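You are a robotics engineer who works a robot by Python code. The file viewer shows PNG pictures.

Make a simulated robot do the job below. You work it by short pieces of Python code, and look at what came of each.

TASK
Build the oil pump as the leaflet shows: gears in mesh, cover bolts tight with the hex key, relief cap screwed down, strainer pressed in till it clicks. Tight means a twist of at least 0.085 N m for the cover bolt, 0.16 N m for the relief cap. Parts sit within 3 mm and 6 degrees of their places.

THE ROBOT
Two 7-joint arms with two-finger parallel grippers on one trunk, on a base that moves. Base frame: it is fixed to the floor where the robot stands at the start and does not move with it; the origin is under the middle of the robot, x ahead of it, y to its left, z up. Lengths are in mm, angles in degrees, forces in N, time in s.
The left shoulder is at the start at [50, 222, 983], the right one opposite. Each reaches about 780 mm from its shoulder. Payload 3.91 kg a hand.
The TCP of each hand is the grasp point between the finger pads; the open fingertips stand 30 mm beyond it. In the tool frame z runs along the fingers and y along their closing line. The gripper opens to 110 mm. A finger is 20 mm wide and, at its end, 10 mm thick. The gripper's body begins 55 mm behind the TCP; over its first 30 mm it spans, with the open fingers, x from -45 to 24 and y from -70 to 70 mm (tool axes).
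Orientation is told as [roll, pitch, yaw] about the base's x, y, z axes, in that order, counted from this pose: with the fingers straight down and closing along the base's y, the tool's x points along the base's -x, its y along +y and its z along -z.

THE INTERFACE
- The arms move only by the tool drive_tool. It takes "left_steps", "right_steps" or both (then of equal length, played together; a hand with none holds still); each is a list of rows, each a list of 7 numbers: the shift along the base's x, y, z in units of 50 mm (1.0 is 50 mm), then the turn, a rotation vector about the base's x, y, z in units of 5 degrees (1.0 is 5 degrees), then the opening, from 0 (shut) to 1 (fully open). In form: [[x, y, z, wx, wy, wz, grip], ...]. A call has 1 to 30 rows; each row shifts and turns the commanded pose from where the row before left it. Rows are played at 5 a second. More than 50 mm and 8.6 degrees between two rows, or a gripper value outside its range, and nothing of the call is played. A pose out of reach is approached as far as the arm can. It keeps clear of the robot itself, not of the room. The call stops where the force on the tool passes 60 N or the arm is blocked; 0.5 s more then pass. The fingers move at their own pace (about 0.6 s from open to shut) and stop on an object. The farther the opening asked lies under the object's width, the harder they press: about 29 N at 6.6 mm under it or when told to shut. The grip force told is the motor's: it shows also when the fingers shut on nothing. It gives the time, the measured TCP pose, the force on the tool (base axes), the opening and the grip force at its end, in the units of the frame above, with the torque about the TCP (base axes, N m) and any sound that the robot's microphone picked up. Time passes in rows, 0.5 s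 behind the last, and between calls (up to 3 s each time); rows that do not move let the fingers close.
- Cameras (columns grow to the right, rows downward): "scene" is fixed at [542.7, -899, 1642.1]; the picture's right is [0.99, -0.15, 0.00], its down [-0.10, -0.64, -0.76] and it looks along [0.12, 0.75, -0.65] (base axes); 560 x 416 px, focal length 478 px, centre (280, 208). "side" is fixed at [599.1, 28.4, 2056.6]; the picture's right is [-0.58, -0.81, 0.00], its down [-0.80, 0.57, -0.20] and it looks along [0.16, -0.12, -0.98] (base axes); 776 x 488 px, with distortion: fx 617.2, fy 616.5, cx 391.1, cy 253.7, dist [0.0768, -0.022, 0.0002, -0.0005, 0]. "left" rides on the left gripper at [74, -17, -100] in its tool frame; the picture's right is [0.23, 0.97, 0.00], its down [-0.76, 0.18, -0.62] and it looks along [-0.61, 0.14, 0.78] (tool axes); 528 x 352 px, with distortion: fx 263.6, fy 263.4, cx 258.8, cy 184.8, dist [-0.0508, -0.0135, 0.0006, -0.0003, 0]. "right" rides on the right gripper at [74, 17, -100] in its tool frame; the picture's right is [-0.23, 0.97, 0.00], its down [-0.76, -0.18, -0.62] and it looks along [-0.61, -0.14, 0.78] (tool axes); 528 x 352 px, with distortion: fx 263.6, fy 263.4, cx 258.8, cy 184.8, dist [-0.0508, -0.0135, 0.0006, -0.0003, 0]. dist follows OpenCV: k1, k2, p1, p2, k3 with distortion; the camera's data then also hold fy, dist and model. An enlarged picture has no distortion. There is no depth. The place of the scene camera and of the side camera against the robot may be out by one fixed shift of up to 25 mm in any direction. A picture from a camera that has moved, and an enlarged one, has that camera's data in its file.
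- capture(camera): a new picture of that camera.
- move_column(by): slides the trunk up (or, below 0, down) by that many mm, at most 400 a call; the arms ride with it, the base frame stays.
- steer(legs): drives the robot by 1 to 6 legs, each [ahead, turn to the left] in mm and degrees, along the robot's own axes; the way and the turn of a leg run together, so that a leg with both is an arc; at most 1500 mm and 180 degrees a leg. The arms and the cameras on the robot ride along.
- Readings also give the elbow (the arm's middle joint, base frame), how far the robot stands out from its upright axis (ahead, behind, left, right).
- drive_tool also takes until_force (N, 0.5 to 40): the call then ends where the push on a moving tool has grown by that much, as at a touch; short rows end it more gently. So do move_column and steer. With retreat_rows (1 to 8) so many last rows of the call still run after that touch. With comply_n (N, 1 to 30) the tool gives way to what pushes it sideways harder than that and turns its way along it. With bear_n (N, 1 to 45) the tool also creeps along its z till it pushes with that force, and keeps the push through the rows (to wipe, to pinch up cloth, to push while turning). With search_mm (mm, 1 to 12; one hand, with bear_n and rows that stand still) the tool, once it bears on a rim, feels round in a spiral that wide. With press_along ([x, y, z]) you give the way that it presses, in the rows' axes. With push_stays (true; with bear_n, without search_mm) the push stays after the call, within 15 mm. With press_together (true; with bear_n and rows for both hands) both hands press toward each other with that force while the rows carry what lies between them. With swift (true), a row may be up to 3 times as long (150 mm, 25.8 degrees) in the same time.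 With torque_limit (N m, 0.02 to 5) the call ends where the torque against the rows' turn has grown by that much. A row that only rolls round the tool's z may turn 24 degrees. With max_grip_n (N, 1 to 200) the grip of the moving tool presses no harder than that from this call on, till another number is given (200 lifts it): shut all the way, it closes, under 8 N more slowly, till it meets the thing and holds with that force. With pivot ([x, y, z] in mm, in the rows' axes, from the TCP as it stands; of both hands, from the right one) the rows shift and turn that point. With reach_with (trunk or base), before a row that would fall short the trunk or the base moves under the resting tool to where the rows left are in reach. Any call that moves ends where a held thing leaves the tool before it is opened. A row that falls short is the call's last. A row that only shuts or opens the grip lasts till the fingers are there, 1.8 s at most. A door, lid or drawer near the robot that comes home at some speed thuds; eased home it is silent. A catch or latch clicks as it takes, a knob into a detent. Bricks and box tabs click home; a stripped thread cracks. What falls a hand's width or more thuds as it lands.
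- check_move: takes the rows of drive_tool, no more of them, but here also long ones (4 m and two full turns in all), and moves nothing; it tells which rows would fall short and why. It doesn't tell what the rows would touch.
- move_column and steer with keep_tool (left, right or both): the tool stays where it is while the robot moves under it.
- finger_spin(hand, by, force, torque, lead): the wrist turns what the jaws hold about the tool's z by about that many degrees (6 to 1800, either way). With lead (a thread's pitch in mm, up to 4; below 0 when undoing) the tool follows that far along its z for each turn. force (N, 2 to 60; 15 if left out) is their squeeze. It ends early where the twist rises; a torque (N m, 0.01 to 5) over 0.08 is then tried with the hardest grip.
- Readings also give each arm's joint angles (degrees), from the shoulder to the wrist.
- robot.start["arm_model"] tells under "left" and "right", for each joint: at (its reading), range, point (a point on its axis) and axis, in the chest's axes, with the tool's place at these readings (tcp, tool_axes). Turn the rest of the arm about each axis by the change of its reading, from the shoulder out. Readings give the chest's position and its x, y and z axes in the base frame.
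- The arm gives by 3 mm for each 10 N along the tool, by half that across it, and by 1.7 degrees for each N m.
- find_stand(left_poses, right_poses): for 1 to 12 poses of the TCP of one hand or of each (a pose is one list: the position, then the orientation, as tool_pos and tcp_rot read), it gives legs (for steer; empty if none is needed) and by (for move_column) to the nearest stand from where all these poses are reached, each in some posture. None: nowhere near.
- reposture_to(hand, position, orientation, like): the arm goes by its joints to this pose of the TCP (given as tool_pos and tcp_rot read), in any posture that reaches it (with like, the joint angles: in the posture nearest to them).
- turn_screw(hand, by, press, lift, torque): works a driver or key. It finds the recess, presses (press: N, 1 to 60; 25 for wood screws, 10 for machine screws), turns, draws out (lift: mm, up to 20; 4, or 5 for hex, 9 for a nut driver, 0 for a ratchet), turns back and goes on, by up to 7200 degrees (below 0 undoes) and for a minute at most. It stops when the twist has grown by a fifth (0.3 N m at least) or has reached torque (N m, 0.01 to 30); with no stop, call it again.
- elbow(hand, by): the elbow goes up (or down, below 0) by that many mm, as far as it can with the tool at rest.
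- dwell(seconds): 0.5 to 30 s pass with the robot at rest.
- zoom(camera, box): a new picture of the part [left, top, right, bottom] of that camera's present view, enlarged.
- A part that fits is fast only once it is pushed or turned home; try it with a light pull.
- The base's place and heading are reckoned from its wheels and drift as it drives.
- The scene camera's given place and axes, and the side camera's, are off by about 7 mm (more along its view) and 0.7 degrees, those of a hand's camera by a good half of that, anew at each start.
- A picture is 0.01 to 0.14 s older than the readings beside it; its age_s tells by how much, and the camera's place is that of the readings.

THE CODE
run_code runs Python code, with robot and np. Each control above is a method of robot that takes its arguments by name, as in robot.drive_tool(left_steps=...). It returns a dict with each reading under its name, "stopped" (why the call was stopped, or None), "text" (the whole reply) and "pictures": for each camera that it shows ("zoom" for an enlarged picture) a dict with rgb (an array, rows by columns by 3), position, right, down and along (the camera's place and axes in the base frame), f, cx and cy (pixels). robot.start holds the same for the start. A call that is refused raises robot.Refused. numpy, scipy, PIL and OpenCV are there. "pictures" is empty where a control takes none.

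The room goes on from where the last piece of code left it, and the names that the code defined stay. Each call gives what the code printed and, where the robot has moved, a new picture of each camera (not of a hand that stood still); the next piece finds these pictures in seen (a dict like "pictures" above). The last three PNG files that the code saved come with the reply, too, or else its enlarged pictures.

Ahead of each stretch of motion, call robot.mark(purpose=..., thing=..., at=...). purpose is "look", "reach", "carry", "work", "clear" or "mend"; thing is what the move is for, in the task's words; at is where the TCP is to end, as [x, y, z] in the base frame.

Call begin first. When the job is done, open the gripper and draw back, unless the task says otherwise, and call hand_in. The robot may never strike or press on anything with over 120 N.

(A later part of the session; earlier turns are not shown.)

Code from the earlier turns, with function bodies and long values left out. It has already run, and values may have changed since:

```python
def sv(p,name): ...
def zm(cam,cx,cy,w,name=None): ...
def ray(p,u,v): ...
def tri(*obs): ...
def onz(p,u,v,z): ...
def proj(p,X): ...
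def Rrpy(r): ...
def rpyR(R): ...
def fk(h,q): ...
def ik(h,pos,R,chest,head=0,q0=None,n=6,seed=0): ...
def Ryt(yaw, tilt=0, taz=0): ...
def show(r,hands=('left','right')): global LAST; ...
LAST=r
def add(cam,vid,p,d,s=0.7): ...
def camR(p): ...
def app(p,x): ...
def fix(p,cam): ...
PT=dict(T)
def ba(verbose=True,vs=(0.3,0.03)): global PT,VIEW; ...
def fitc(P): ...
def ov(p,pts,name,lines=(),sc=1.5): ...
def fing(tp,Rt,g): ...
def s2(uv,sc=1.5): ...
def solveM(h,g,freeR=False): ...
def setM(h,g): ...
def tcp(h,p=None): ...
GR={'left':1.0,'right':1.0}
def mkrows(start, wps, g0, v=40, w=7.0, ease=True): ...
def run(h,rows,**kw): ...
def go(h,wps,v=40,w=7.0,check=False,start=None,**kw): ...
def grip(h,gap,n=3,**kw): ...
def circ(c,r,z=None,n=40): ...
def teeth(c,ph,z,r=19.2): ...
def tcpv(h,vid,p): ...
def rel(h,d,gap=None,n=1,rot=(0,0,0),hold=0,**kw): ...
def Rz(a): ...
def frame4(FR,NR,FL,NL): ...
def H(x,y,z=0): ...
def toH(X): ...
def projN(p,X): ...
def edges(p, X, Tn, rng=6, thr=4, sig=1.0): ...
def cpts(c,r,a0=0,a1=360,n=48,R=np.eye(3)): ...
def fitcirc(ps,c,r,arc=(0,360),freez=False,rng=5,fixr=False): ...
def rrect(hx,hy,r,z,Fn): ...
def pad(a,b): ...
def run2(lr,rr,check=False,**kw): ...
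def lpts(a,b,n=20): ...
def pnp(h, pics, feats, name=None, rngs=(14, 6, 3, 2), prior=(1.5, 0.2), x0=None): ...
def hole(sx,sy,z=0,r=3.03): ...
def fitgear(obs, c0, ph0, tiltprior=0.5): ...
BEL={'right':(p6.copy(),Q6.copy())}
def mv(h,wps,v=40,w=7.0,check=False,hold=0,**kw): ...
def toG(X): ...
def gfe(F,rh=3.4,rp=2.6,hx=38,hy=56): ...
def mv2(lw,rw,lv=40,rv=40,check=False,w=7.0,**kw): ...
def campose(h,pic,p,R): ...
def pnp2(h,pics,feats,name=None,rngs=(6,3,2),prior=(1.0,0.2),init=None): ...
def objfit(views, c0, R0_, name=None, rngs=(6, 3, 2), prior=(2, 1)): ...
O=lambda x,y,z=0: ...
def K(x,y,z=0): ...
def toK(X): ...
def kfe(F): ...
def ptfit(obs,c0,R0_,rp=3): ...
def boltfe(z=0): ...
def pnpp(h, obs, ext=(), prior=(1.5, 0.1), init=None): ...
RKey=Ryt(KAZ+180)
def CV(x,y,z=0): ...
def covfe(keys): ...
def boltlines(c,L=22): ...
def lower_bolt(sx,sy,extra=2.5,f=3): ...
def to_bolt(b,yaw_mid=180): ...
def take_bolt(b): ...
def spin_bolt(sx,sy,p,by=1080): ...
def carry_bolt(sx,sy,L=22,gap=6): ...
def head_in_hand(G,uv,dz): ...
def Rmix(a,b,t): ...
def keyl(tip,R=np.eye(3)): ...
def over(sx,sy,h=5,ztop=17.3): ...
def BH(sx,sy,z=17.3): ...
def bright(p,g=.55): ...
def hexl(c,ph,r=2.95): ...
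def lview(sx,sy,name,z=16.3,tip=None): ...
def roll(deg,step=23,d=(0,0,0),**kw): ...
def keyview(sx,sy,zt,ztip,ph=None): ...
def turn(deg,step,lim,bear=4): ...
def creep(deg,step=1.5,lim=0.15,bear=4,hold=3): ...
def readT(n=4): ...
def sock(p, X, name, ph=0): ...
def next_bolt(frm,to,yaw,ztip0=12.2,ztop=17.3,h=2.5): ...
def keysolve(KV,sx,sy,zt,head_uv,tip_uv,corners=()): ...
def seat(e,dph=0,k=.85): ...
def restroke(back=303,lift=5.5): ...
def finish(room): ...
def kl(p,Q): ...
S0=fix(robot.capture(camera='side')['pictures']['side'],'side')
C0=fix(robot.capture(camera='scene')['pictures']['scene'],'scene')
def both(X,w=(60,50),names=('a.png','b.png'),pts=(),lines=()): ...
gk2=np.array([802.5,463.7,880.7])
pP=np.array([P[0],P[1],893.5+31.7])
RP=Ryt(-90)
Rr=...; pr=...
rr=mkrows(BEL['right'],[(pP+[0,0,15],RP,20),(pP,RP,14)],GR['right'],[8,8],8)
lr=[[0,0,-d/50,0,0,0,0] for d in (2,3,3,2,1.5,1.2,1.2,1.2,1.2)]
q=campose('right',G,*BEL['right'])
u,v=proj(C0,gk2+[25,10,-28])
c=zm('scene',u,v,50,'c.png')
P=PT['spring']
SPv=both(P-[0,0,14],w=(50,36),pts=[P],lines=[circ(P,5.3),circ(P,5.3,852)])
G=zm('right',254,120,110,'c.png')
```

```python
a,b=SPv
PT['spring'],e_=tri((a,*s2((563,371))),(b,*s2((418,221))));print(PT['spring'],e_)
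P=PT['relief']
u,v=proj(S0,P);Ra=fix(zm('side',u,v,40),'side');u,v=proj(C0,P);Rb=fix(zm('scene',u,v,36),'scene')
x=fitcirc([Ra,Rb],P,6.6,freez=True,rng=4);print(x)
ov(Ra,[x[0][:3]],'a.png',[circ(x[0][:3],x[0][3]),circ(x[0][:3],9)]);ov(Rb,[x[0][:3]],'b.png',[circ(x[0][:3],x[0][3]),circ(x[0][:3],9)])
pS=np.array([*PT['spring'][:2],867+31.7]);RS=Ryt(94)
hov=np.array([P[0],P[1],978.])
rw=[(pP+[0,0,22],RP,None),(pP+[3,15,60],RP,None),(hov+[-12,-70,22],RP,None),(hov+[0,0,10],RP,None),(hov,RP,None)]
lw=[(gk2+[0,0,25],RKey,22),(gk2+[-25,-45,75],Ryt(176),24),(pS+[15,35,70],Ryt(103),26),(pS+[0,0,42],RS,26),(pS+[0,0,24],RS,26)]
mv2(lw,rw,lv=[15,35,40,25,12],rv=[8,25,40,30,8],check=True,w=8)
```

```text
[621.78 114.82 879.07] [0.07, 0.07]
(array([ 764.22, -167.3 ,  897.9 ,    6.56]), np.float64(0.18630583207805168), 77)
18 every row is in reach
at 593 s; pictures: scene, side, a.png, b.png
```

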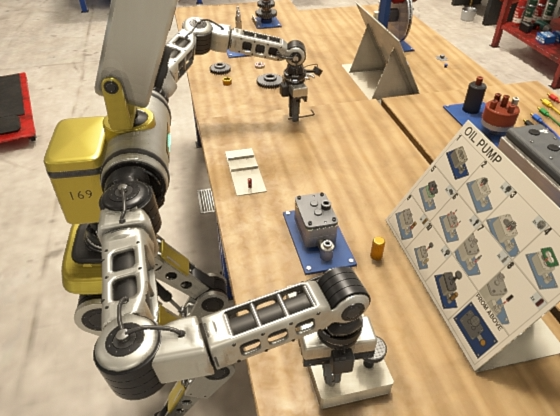

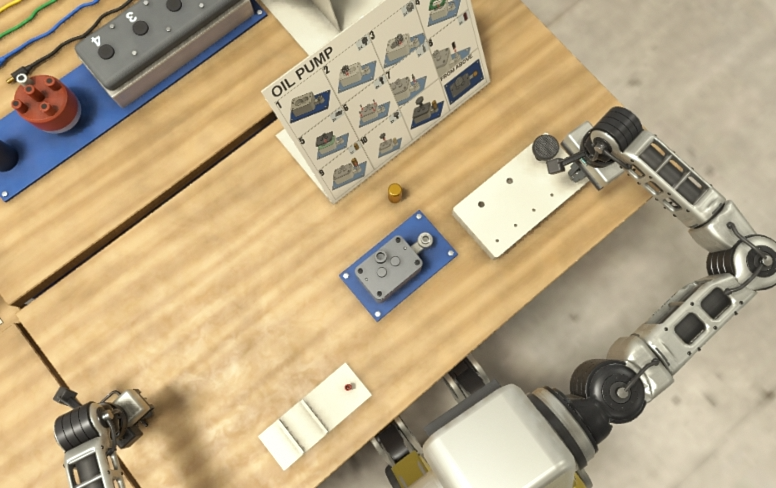

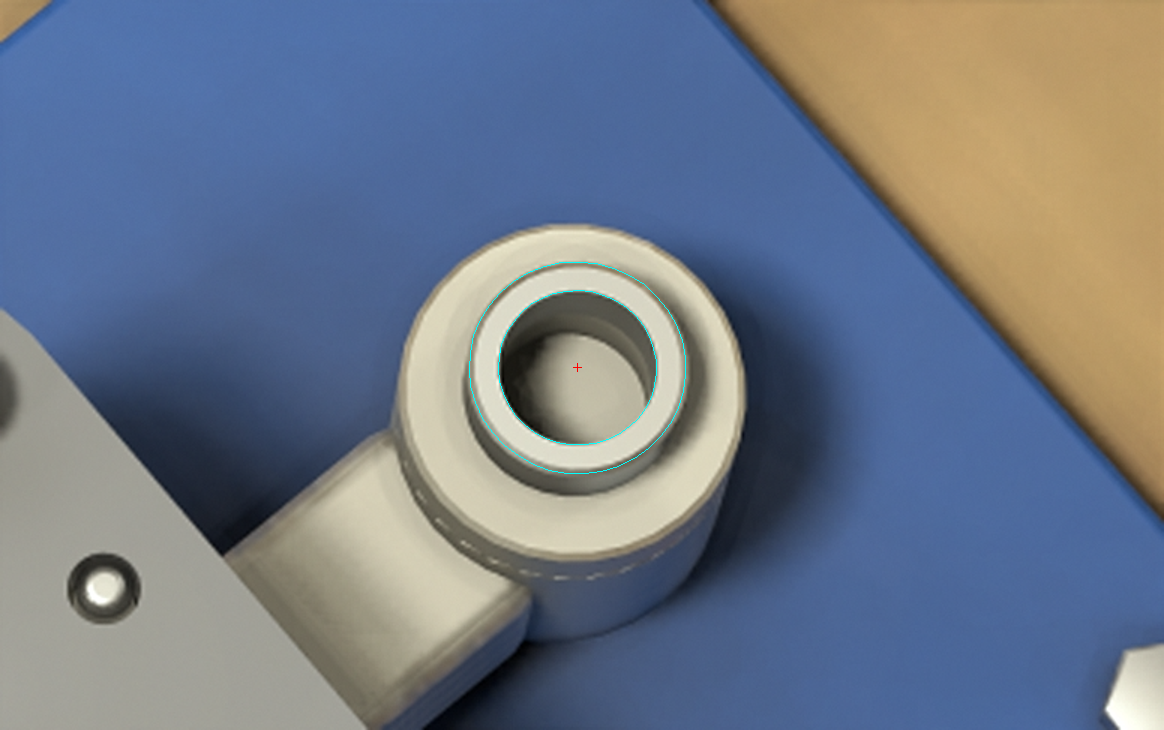

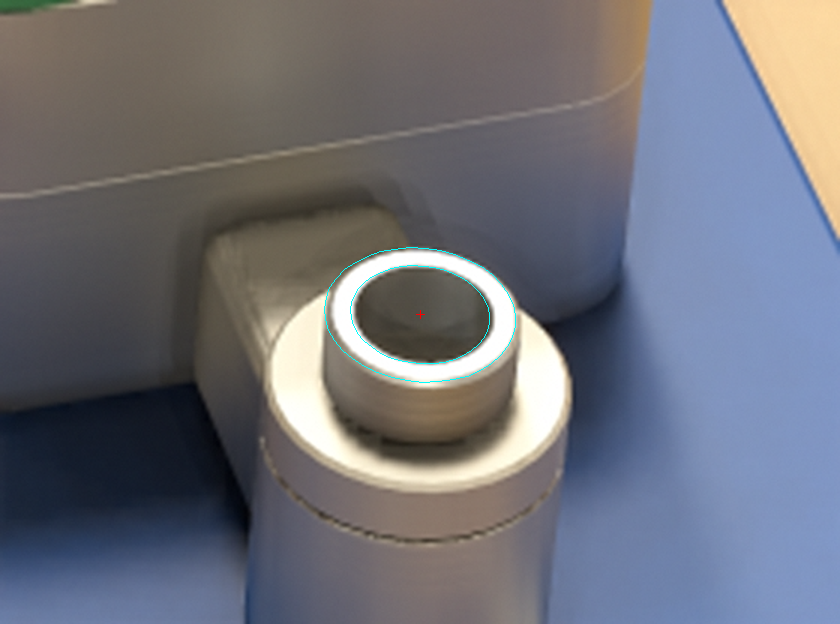

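```python
PT['relief']=np.array([764.2,-167.3,897.9]);P=PT['relief'];hov=np.array([P[0],P[1],972.])
rw=[(pP+[0,0,22],RP,None),(pP+[3,15,60],RP,None),(hov+[-12,-70,24],RP,None),(hov+[0,0,12],RP,None),(hov,RP,None)]
robot.mark(purpose='carry',thing='plunger',at=list(hov))
r=mv2(lw,rw,lv=[15,35,40,25,12],rv=[8,25,40,30,8],w=8)
p=BEL['right'][0]
G=zm('right',254,92,70);q=campose('right',G,*BEL['right'])
ov(q,[P],'a.png',[circ(P,6.56),circ(P,9),circ(p-[0,0,58],6)],sc=2)
u,v=proj(C0,P+[0,0,18]);c=fix(zm('scene',u,v,50),'scene');ov(c,[P],'b.png',[circ(P,6.56),circ(p-[0,0,58],6),circ(p-[0,0,33.8],6)]+fing(*BEL['right'],5))
L=zm('left',262,120,110);ql=campose('left',L,*BEL['left']);S=PT['spring']
ov(ql,[S],'c.png',[circ(S,5.9),circ(S,4),circ(S,5.9,852.9)],sc=2)
```

```text
left [620.8, 109.2, 922.0] [-0.4, 0.0, 93.9] F [-0.3, -0.8, 0.5] T [-0.01, 0.01, -0.01] gap 24.9 0.0 q [116.0, 37.0, -109.0, 134.0, -78.0, 74.0, 6.0]
right [763.5, -169.0, 973.4] [0.2, -0.1, -90.1] F [-0.4, 0.2, 0.6] T [0.03, 0.0, -0.01] gap 4.4 28.9 q [97.0, 43.0, -84.0, 105.0, -83.0, 99.0, -27.0]
  > left joints allow a turn about the tool's z of: [180.0, -190.0]
  > right joints allow a turn about the tool's z of: [200.0, -140.0]
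   aim [621.78 114.82 922.7 ] cam [618.66 109.16 921.82]
   aim [ 764.2 -167.3  972. ] cam [ 764.23 -166.19  972.34]
at 597 s; pictures: scene, right, left, side, a.png, b.png, c.png
```

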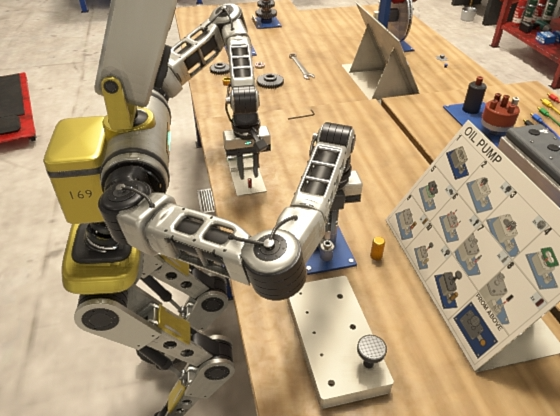

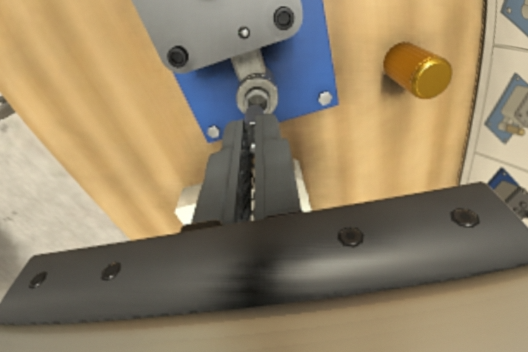

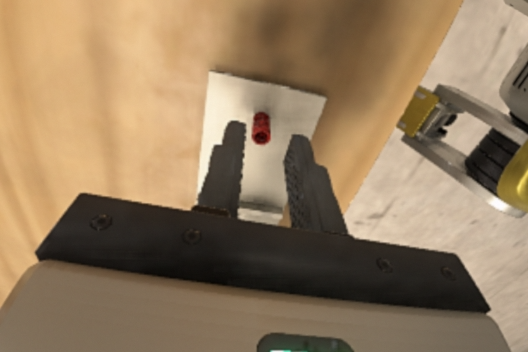

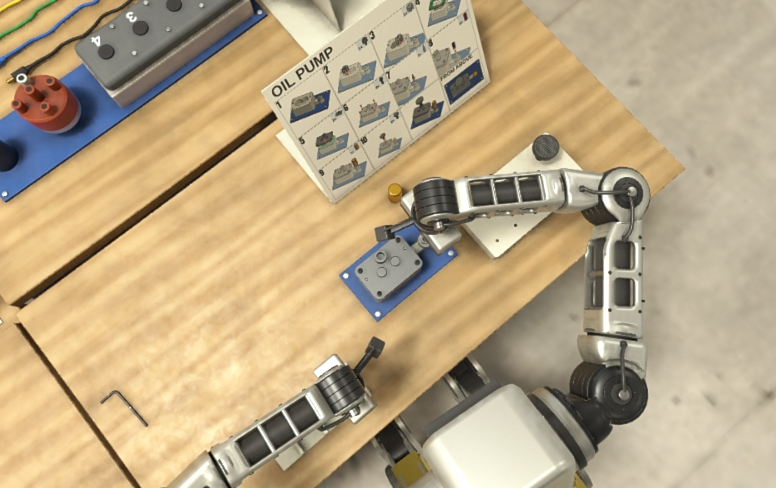

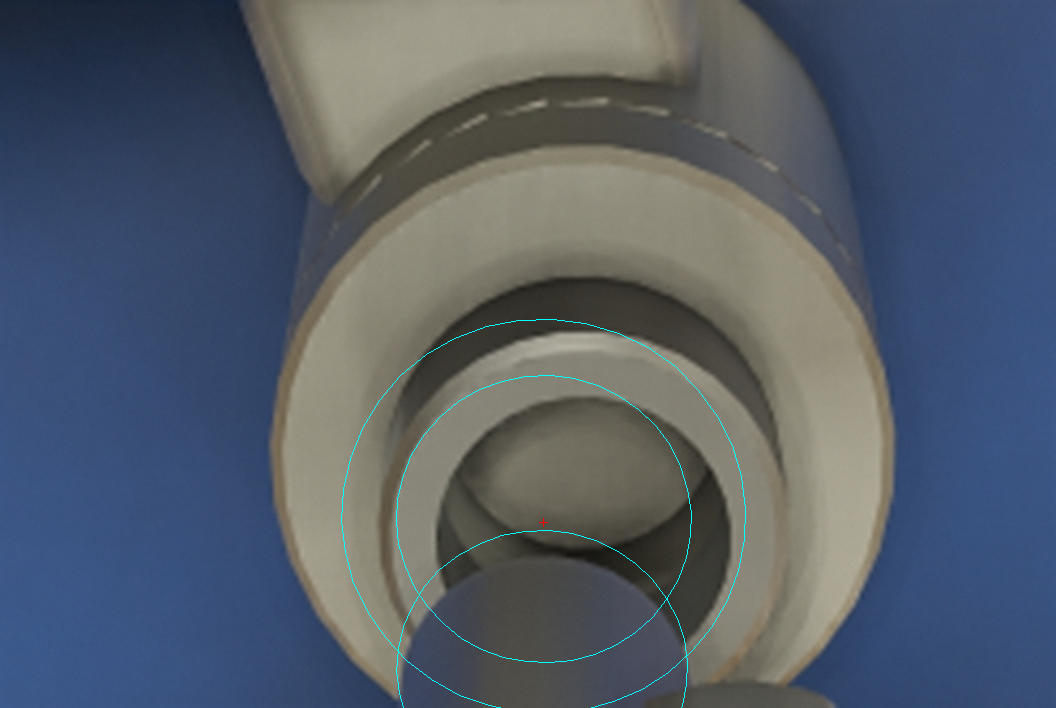

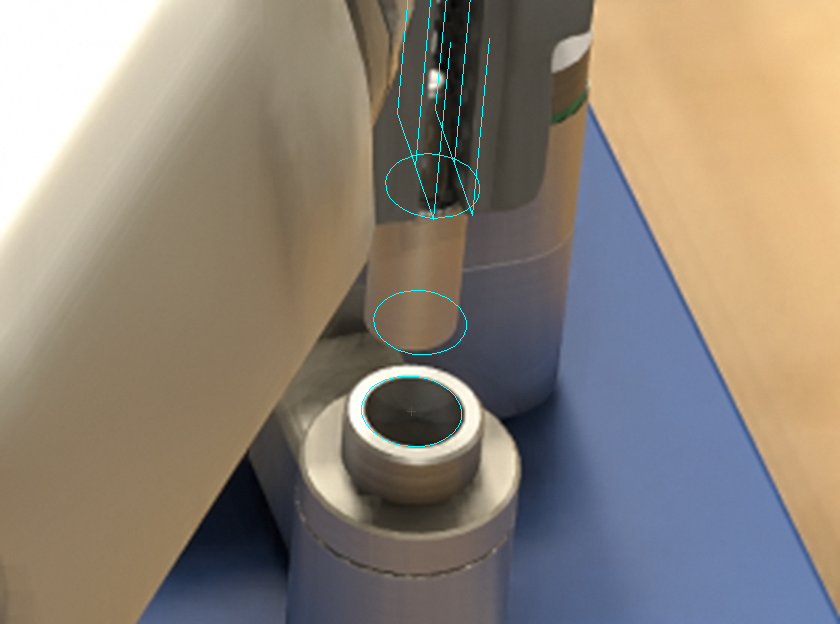

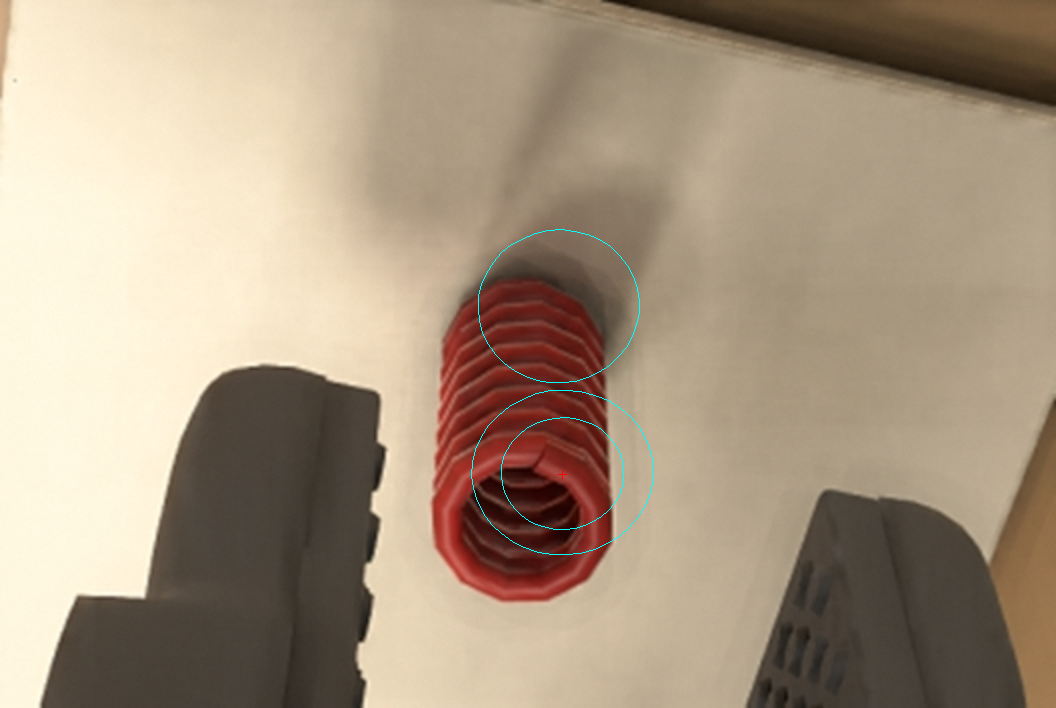

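```python
P=PT['relief']
def reliefpose(h,init=None,name='a.png',extra=True):
    init=init or BEL[h]
    F0=campose(h,robot.capture(camera=h)['pictures'][h],*init)
    pics=[]
    for X in (P,BH(-1,-1,15.25),BH(1,-1,15.25)):
        u,v=proj(F0,X);pics.append(zm(h,u,v,70))
    return pics
pics=reliefpose('right')
p1,R1=pnpp('right',[(G,P,s2((583,543),2))],prior=(2,.05))
fe=[cpts(P,6.56,20,160,24),cpts(P,9.0,20,160,24),cpts(BH(-1,-1,15.2),3.25),cpts(BH(1,-1,15.2),3.25)]
for k,nm in zip(pics,'abc'): ov(campose('right',k,p1,R1),[P,BH(-1,-1,15.25),BH(1,-1,15.25)],nm+'.png',[f[0] for f in fe],sc=2)
```

```text
pnpp [-1.5   1.18 -0.33  0.    0.    0.  ] res [-0. -0.]
at 597 s; pictures: a.png, b.png, c.png
```

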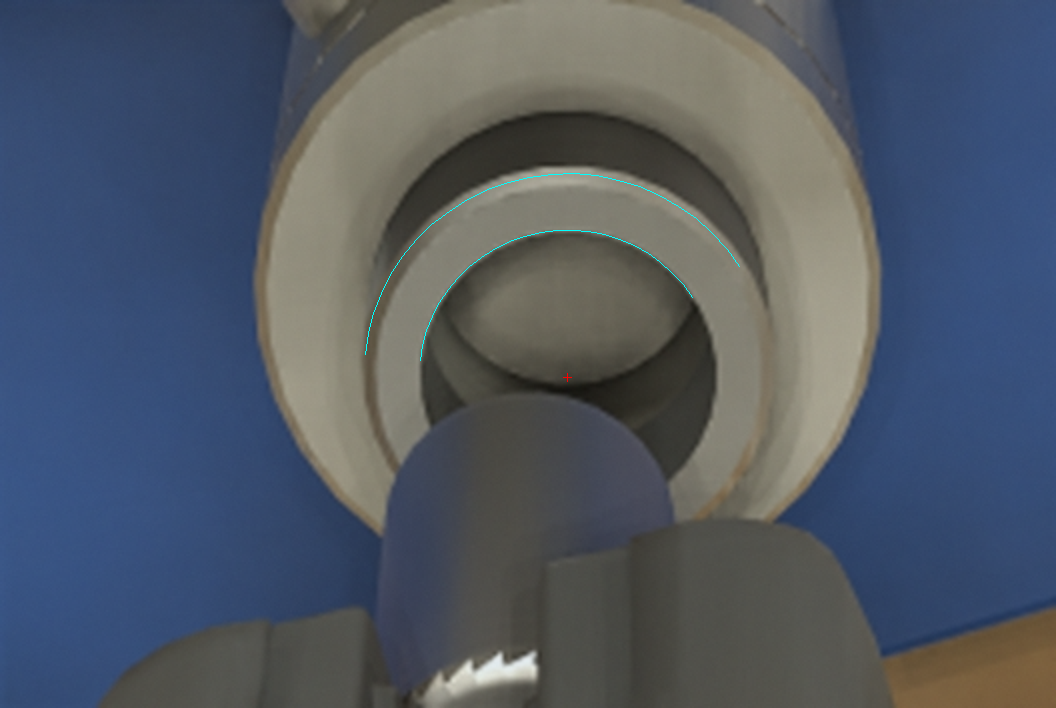

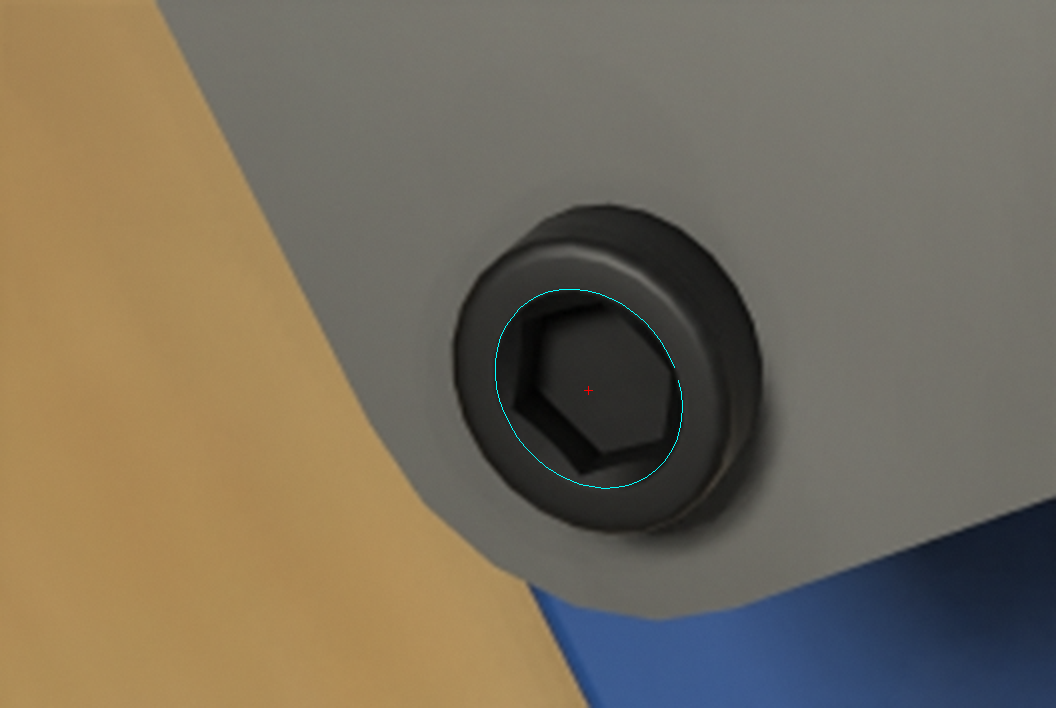

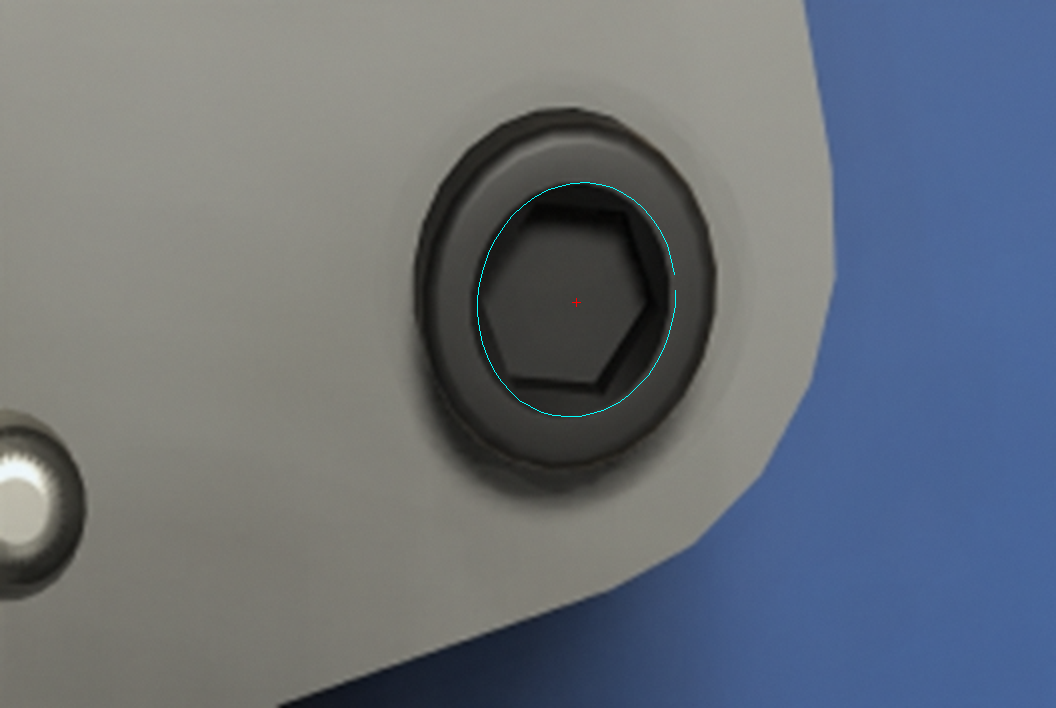

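```python
p1,R1=pnpp('right',[(pics[0],P,s2((568,378),2)),(pics[1],BH(-1,-1,15.2),s2((589,388),2)),(pics[2],BH(1,-1,15.2),s2((571,299),2))],prior=(3,.1))
q=campose('right',pics[0],p1,R1)
B,e_=tri((q,*s2((528.5,533),2)),(c,*s2((411.5,317))));print('bottom',B,e_,'tool',R1.T@(B-p1),'off',B-P)
ov(q,[B],'a.png',[circ(B,6)],sc=2);ov(c,[B],'b.png',[circ(B,6)])
S=PT['spring']
pl,Rl=pnpp('left',[(L,S,s2((523,521),2)),(L,np.array([S[0],S[1],853.]),s2((523,357),2))],prior=(4,.1))
u,v=proj(C0,S+[0,0,8]);c2=fix(zm('scene',u,v,50),'scene');ov(c2,[S],'c.png',fing(pl,Rl,25))
```

```text
pnpp [-1.42  1.07 -0.14  0.09  0.03 -0.05] res [-0.6 -0.9 -0.3  0.4  0.8  0.3]
bottom [ 762.88 -166.9   914.84] [0.23, 0.23] tool [-0.77  0.13 57.02] off [-1.32  0.4  16.94]
pnpp [-1.   -5.42  2.64 -0.02 -0.    0.  ] res [-0.1  0.6  0.2 -0.7]
at 597 s; pictures: a.png, b.png, c.png
```

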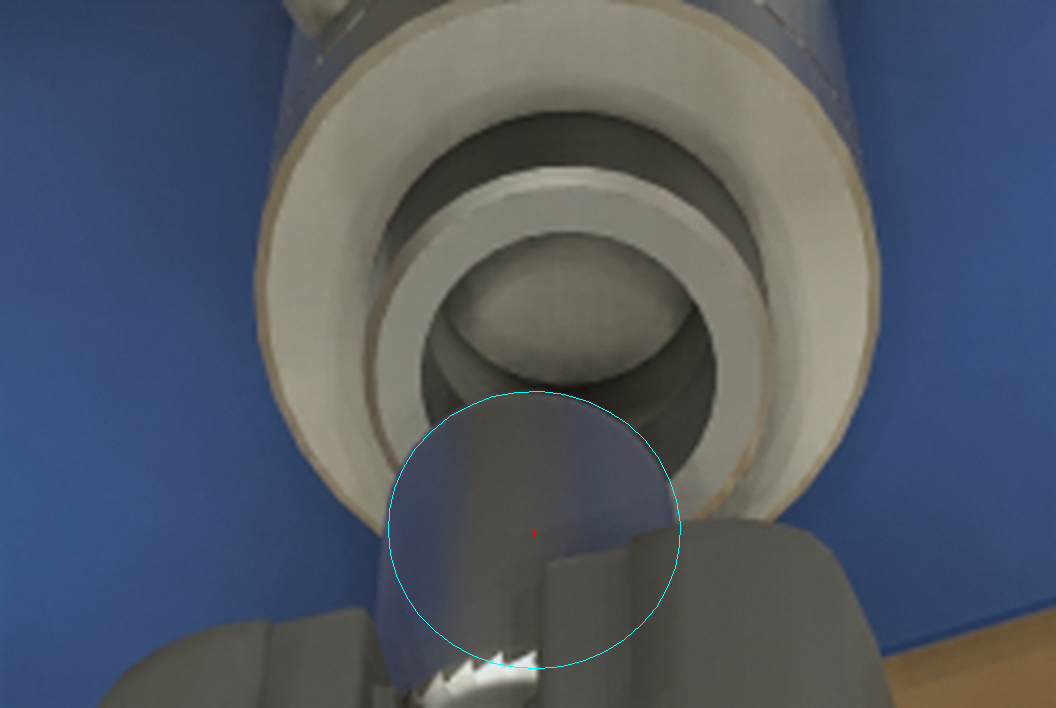

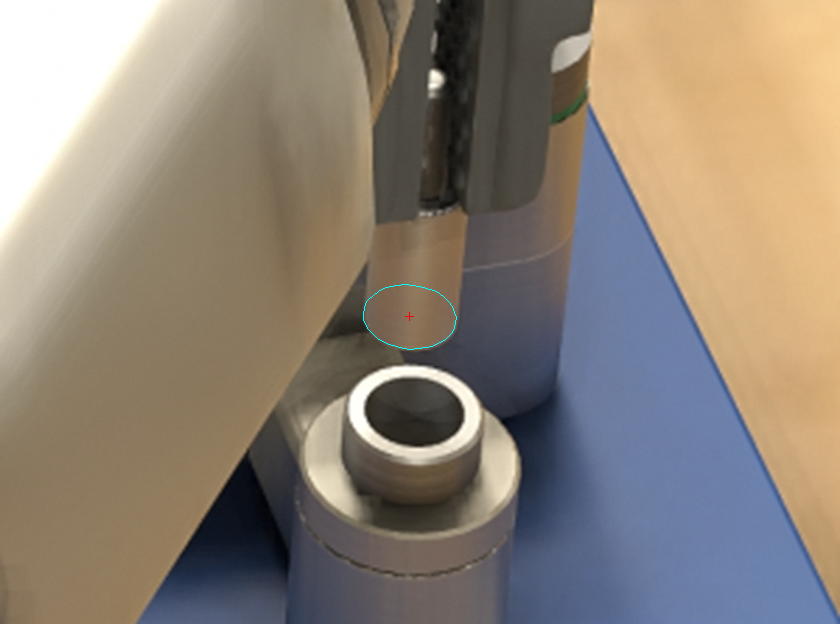

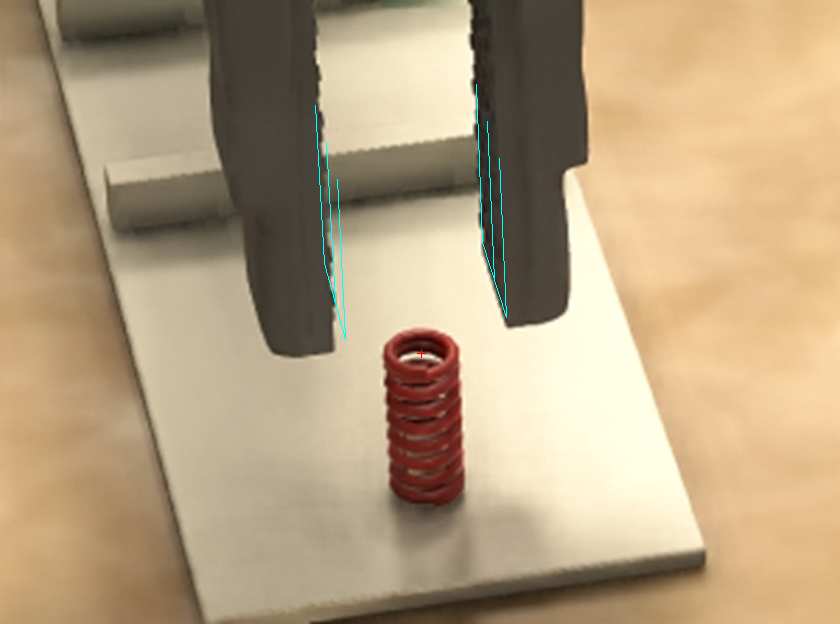

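```python
pl,Rl=pnpp('left',[(L,S,s2((523,521),2)),(L,np.array([S[0],S[1],853.]),s2((523,357),2))],ext=[(c2,[10,13.1,31.2],s2((333,350))),(c2,[10,-13.1,31.2],s2((508,327)))],prior=(4,.1))
BEL['left']=(pl,Rl);BEL['right']=(p1,R1);PB=np.array([-0.77,0.0,57.0])
tg=P+[0,0,2.5]-RP@PB
robot.mark(purpose='carry',thing='plunger',at=list(tg))
r=mv2([(pS+[0,0,15],RS,26),(pS,RS,22)],[(tg+[0,0,6],RP,None),(tg,RP,None)],lv=7,rv=4,w=8)
def relview(h='right',up=8):
    F0=campose(h,robot.capture(camera=h)['pictures'][h],*BEL[h]);pics=[]
    for X in (P+[0,0,3],BH(-1,-1,15.25),BH(1,-1,15.25)):
        u,v=proj(F0,X);pics.append(zm(h,u,v,70))
    u,v=proj(C0,P+[0,0,up]);return pics,fix(zm('scene',u,v,40),'scene')
pics,c=relview()
B=BEL['right'][0]+RP@PB
ov(campose('right',pics[0],*BEL['right']),[P,B],'a.png',[circ(P,6.56),circ(P,9),circ(B,6)],sc=2);ov(c,[P,B],'b.png',[circ(P,6.56),circ(B,6)])
L=zm('left',262,140,110);ov(campose('left',L,*BEL['left']),[S],'c.png',[circ(S,5.9),circ(S,4),circ(S,5.9,852.9)],sc=2)
```

```text
pnpp [-1.45 -4.67  1.26 -0.06 -0.07 -0.05] res [-1.3  0.1 -0.7 -1.6  4.4  0.3 -0.5  0.7]
left [622.4, 113.2, 894.9] [0.1, 0.1, 93.9] F [0.8, 0.2, -0.2] T [0.0, 0.01, -0.01] gap 22.4 0.0 q [113.0, 37.0, -113.0, 134.0, -82.0, 71.0, 6.0]
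right [764.4, -169.9, 958.9] [0.2, -0.2, -90.1] F [0.1, 0.8, -0.6] T [0.0, 0.0, 0.01] gap 4.4 28.9 q [95.0, 44.0, -84.0, 105.0, -84.0, 98.0, -28.0]
  > left joints allow a turn about the tool's z of: [180.0, -180.0]
  > right joints allow a turn about the tool's z of: [200.0, -140.0]
   aim [621.78 114.82 898.7 ] cam [620.29 114.53 894.5 ]
   aim [ 764.2  -166.53  957.4 ] cam [ 767.06 -167.02  958.63]
at 598 s; pictures: scene, right, left, side, a.png, b.png, c.png
```

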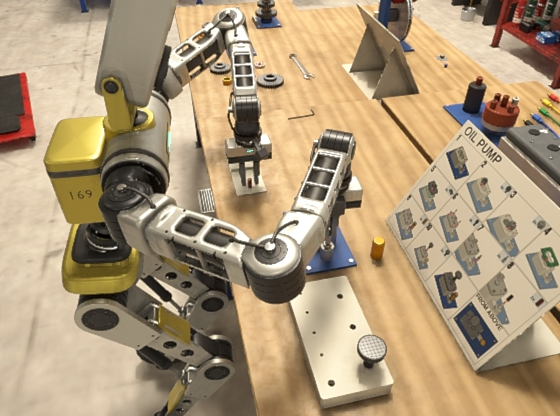

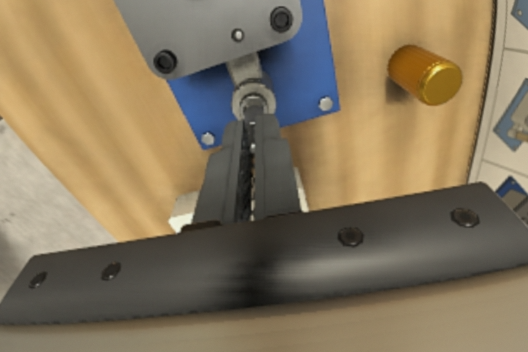

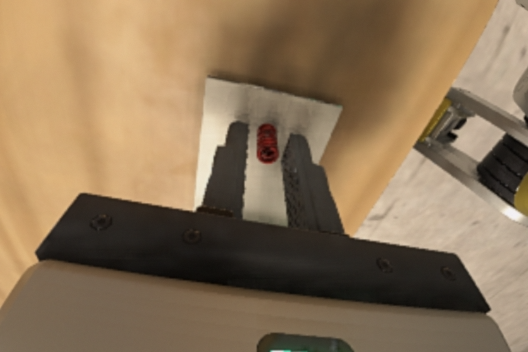

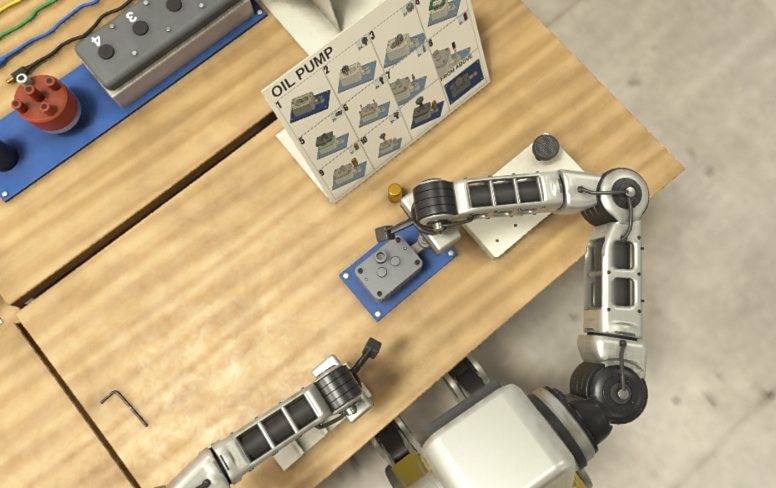

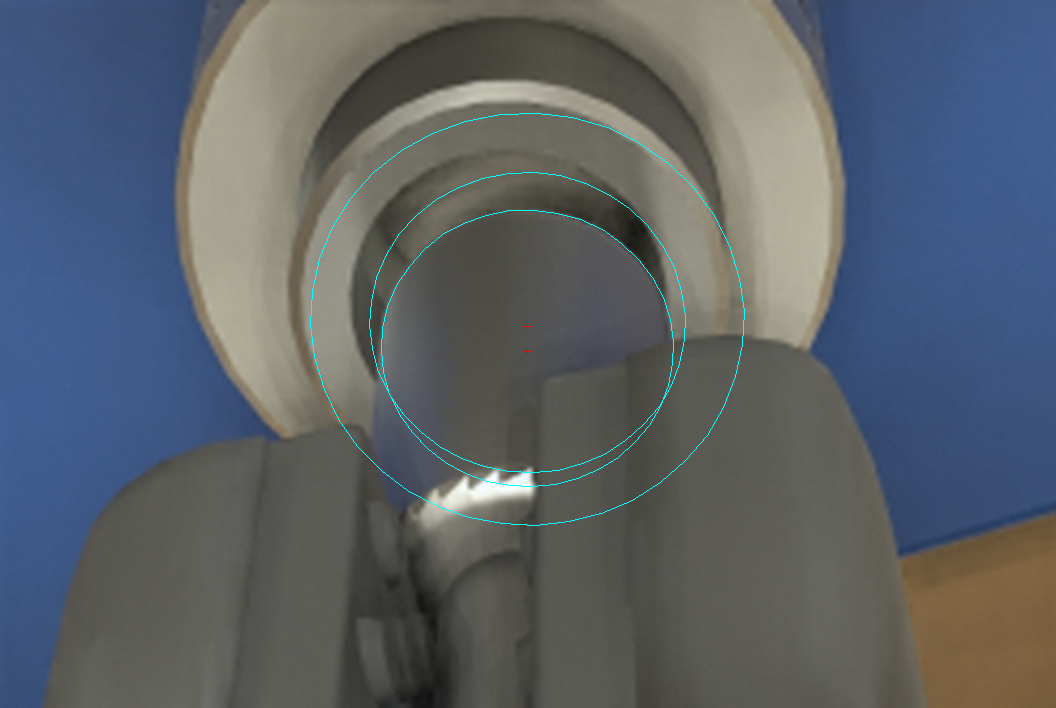

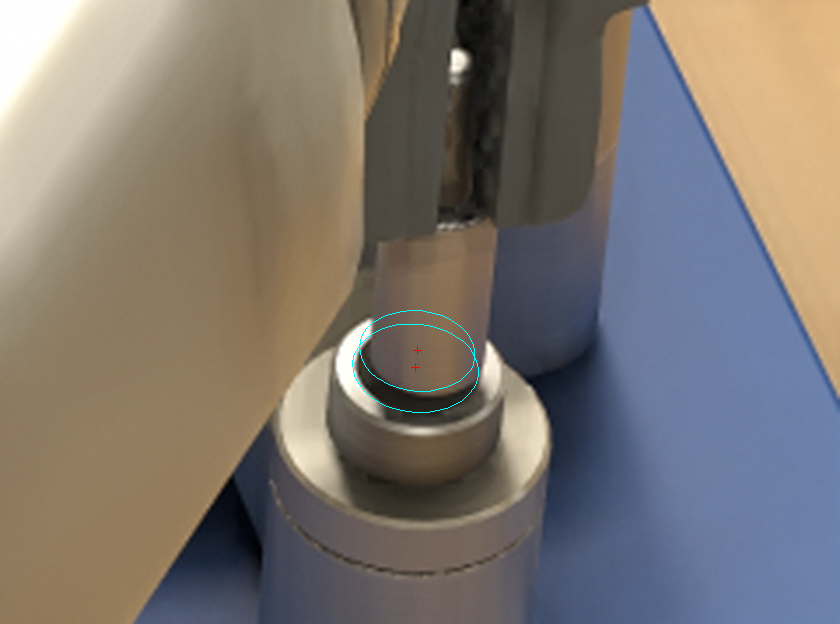

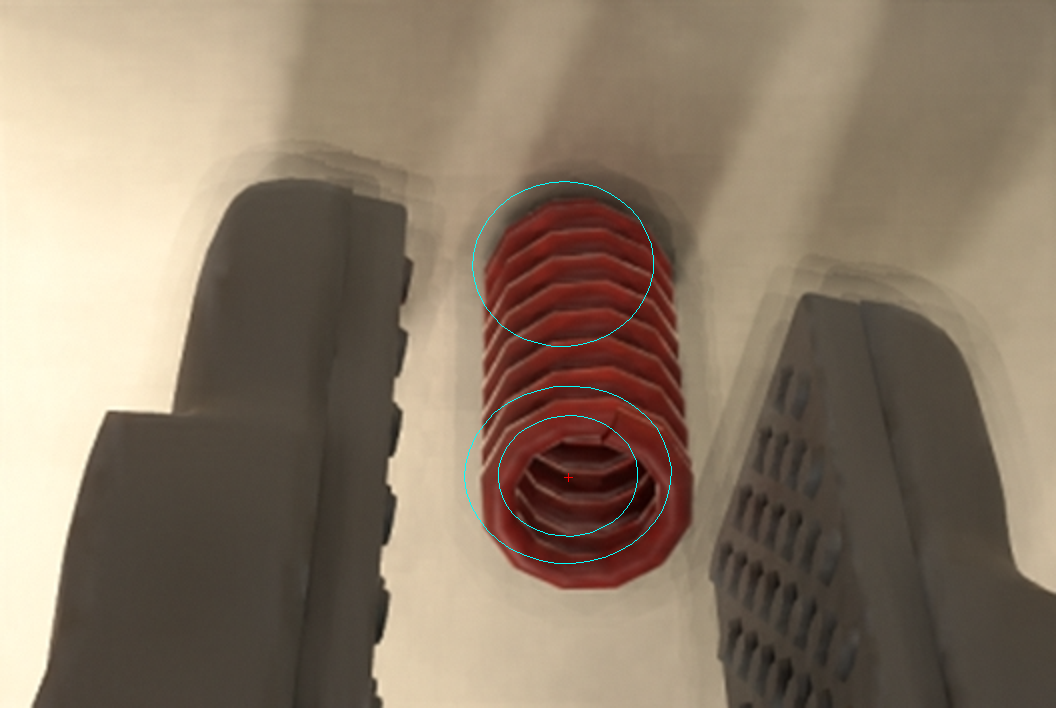

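```python
p1,R1=pnpp('right',[(pics[0],P,s2((509,303),2))],ext=[(c,PB,s2((426.5,355)))],prior=(3,.1))
print('plunger off',p1+R1@PB-P)
u,v=proj(C0,S+[0,0,-8]);c2=fix(zm('scene',u,v,40),'scene');ov(c2,[S],'c.png',fing(*BEL['left'],22.4))
```

```text
pnpp [ 0.58 -1.04  0.33 -0.    0.    0.  ] res [-0.4 -0.  -0.8 -0.1]
plunger off [ 0.58 -1.04  2.83]
at 598 s; pictures: c.png
```

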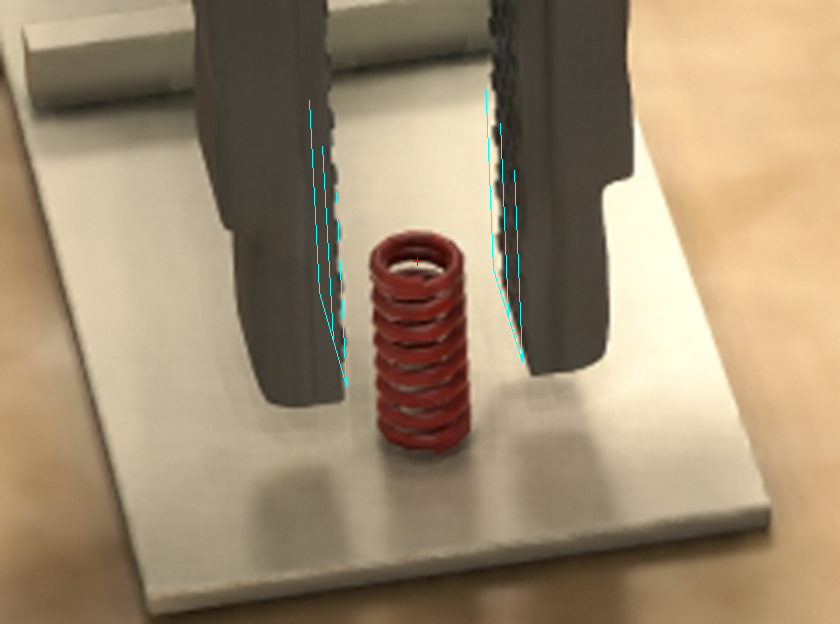

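```python
pl,Rl=pnpp('left',[(L,S,s2((587,499),2)),(L,np.array([S[0],S[1],853.]),s2((582,280),2))],ext=[(c2,[10,11.8,31.2],s2((344,399))),(c2,[10,-11.8,31.2],s2((530,374)))],prior=(4,.1))
BEL['left']=(pl,Rl);print(pl,'spring in tool',Rl.T@(S-pl))
e=p1+R1@PB-P
robot.mark(purpose='carry',thing='plunger',at=list(p1-e-[0,0,15.5]))
rows=[[-e[0]*.85/50,-e[1]*.85/50,0,0,0,0,0],[0,0,-.5/50,0,0,0,0]]+[[0,0,-d/50,0,0,0,0] for d in (1.5,1.5,2,2.5,2.5,2.5,2,1.5,1.2,1.2,1.2,1.2)]
z0=LAST['right_tool_pos'][2];r=run('right',rows,until_force=3);print('went',z0-r['right_tool_pos'][2])
BEL['right']=(p1-e*[1,1,0]-[0,0,z0-r['right_tool_pos'][2]],RP)
pics,c=relview();B=BEL['right'][0]+RP@PB
ov(campose('right',pics[0],*BEL['right']),[P,B],'a.png',[circ(P,6.56),circ(P,9)],sc=2);ov(c,[P,B],'b.png',[circ(P,6.56),circ(B+[0,0,24],6)]+fing(*BEL['right'],5))
```

```text
pnpp [ 0.93  0.02 -1.26  0.02 -0.   -0.06] res [-1.4 -3.2 -2.4 -0.4  4.1  1.8  3.4  1.8]
[622.71 114.84 897.44] spring in tool [-0.04  0.93 18.37]
STOPPED stopped in row 12 (right hand): the force on the tool changed by as much as was asked; the commanded pose now lies on the row's line, as far along as the tool got
right [763.6, -169.7, 942.9] [0.2, -0.1, -90.1] F [0.1, 0.5, 0.2] T [0.01, -0.01, 0.0] gap 4.4 29.0 q [94.0, 44.0, -85.0, 106.0, -86.0, 96.0, -27.0]
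  > right joints allow a turn about the tool's z of: [200.0, -140.0]
  > stopped in row 12 (right hand): the force on the tool changed by as much as was asked; the commanded pose now lies on the row's line, as far along as the tool got
went 16.0
at 601 s; pictures: scene, right, side, a.png, b.png
```

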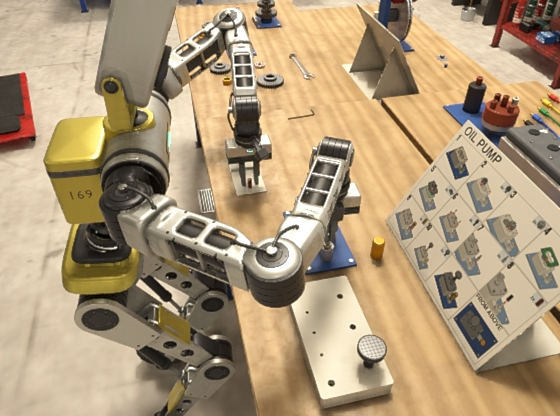

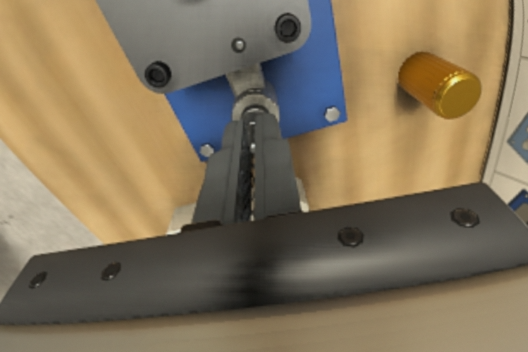

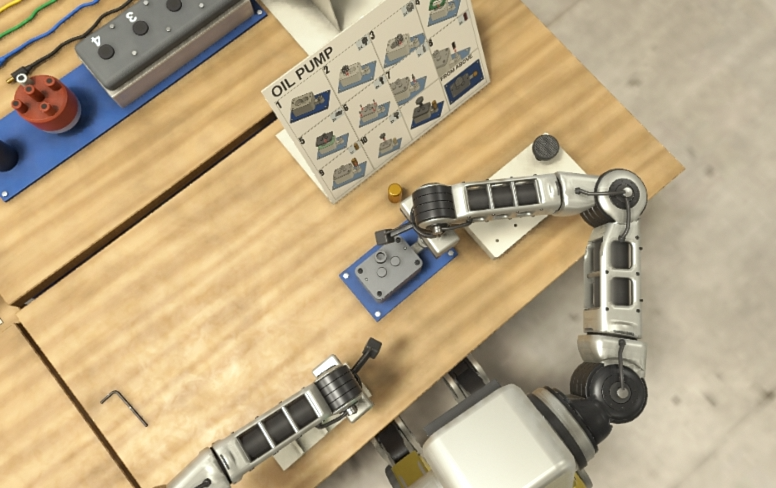

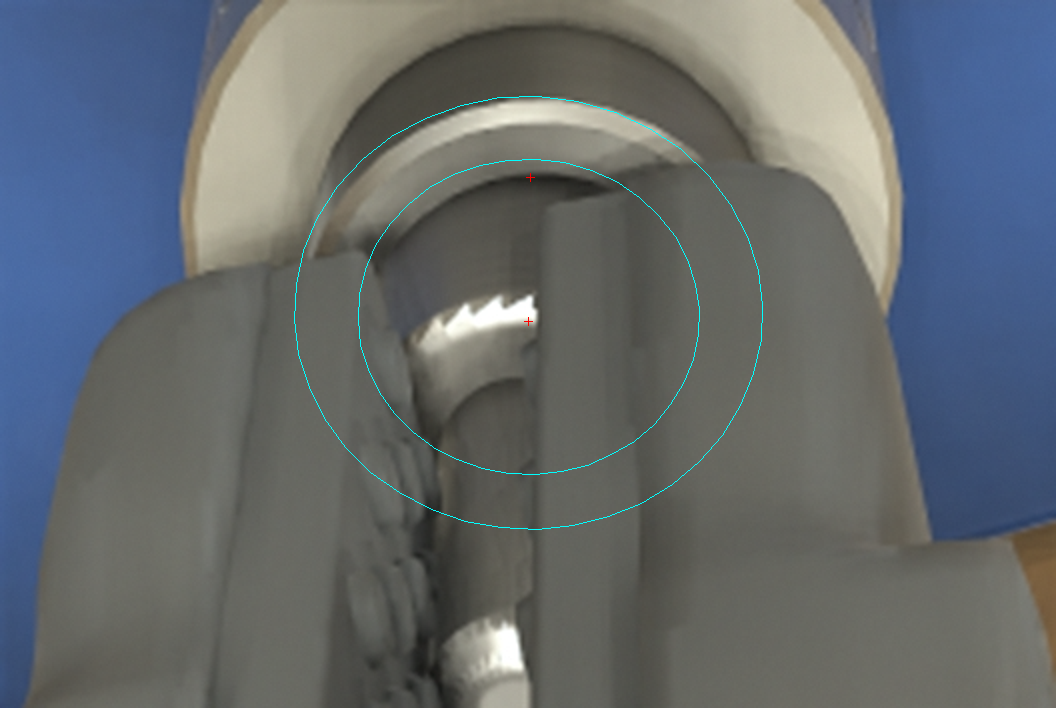

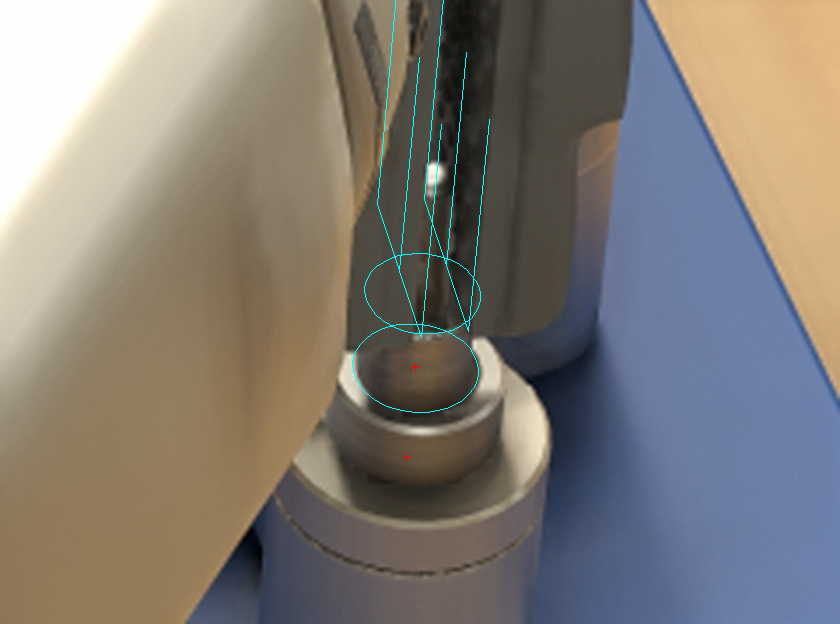

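```python
robot.mark(purpose='reach',thing='spring',at=list(BEL['left'][0]))
r=run2([[0,0,0,0,0,0,0]]*3,[[0,0,0,0,0,0,22/110]]*3,max_grip_n=12)
L=zm('left',262,140,110);ov(campose('left',L,*BEL['left']),[S],'a.png',[circ(S,5.9),circ(S,4),circ(S,5.9,852.9)],sc=2)
u,v=proj(C0,S+[0,0,-8]);c2=fix(zm('scene',u,v,40),'scene');ov(c2,[S],'b.png',fing(*BEL['left'],11))
G=zm('right',254,125,90);ov(campose('right',G,*BEL['right']),[P+[0,0,28]],'c.png',[circ(P,9),circ(P+[0,0,10],6),circ(P+[0,0,27],3)],sc=2)
W=np.array([865,-350,985.]);p=BEL['right'][0];pl=BEL['left'][0]
hovS=np.array([P[0],P[1],979.])
rw=[(p+[0,0,24],RP,24),(p+[15,-30,42],Ryt(-72),30),(W,Ryt(30),44)]
lw=[(pl+[0,0,25],RS,None),(pl+[15,-30,90],RS,None),(hovS+[-25,50,28],RS,None),(hovS+[0,0,14],RS,None),(hovS,RS,None)]
mv2(lw,rw,lv=[8,22,24,22,7],rv=[12,25,40],check=True,w=8.3)
```

```text
left [622.4, 113.3, 895.1] [0.1, 0.1, 93.9] F [-0.6, -0.1, 0.3] T [-0.03, 0.03, -0.03] gap 12.1 10.5 q [113.0, 37.0, -113.0, 134.0, -82.0, 71.0, 6.0]
right [763.6, -169.7, 942.9] [0.2, -0.1, -90.1] F [-0.2, -0.6, -0.1] T [0.02, -0.03, -0.02] gap 21.3 0.0 q [94.0, 44.0, -85.0, 106.0, -86.0, 96.0, -27.0]
  > left joints allow a turn about the tool's z of: [180.0, -180.0]
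  > right joints allow a turn about the tool's z of: [200.0, -140.0]
22 right hand would fall short: row 17, 18 (row 17: joint 7 at its end (1 is at the shoulder); short by 14.0 mm and 8.0 degrees; another posture of the arm reaches the last pose; with reach_with the robot looks for a place from which the rows are in reach)
at 602 s; pictures: scene, right, left, side, a.png, b.png, c.png
```

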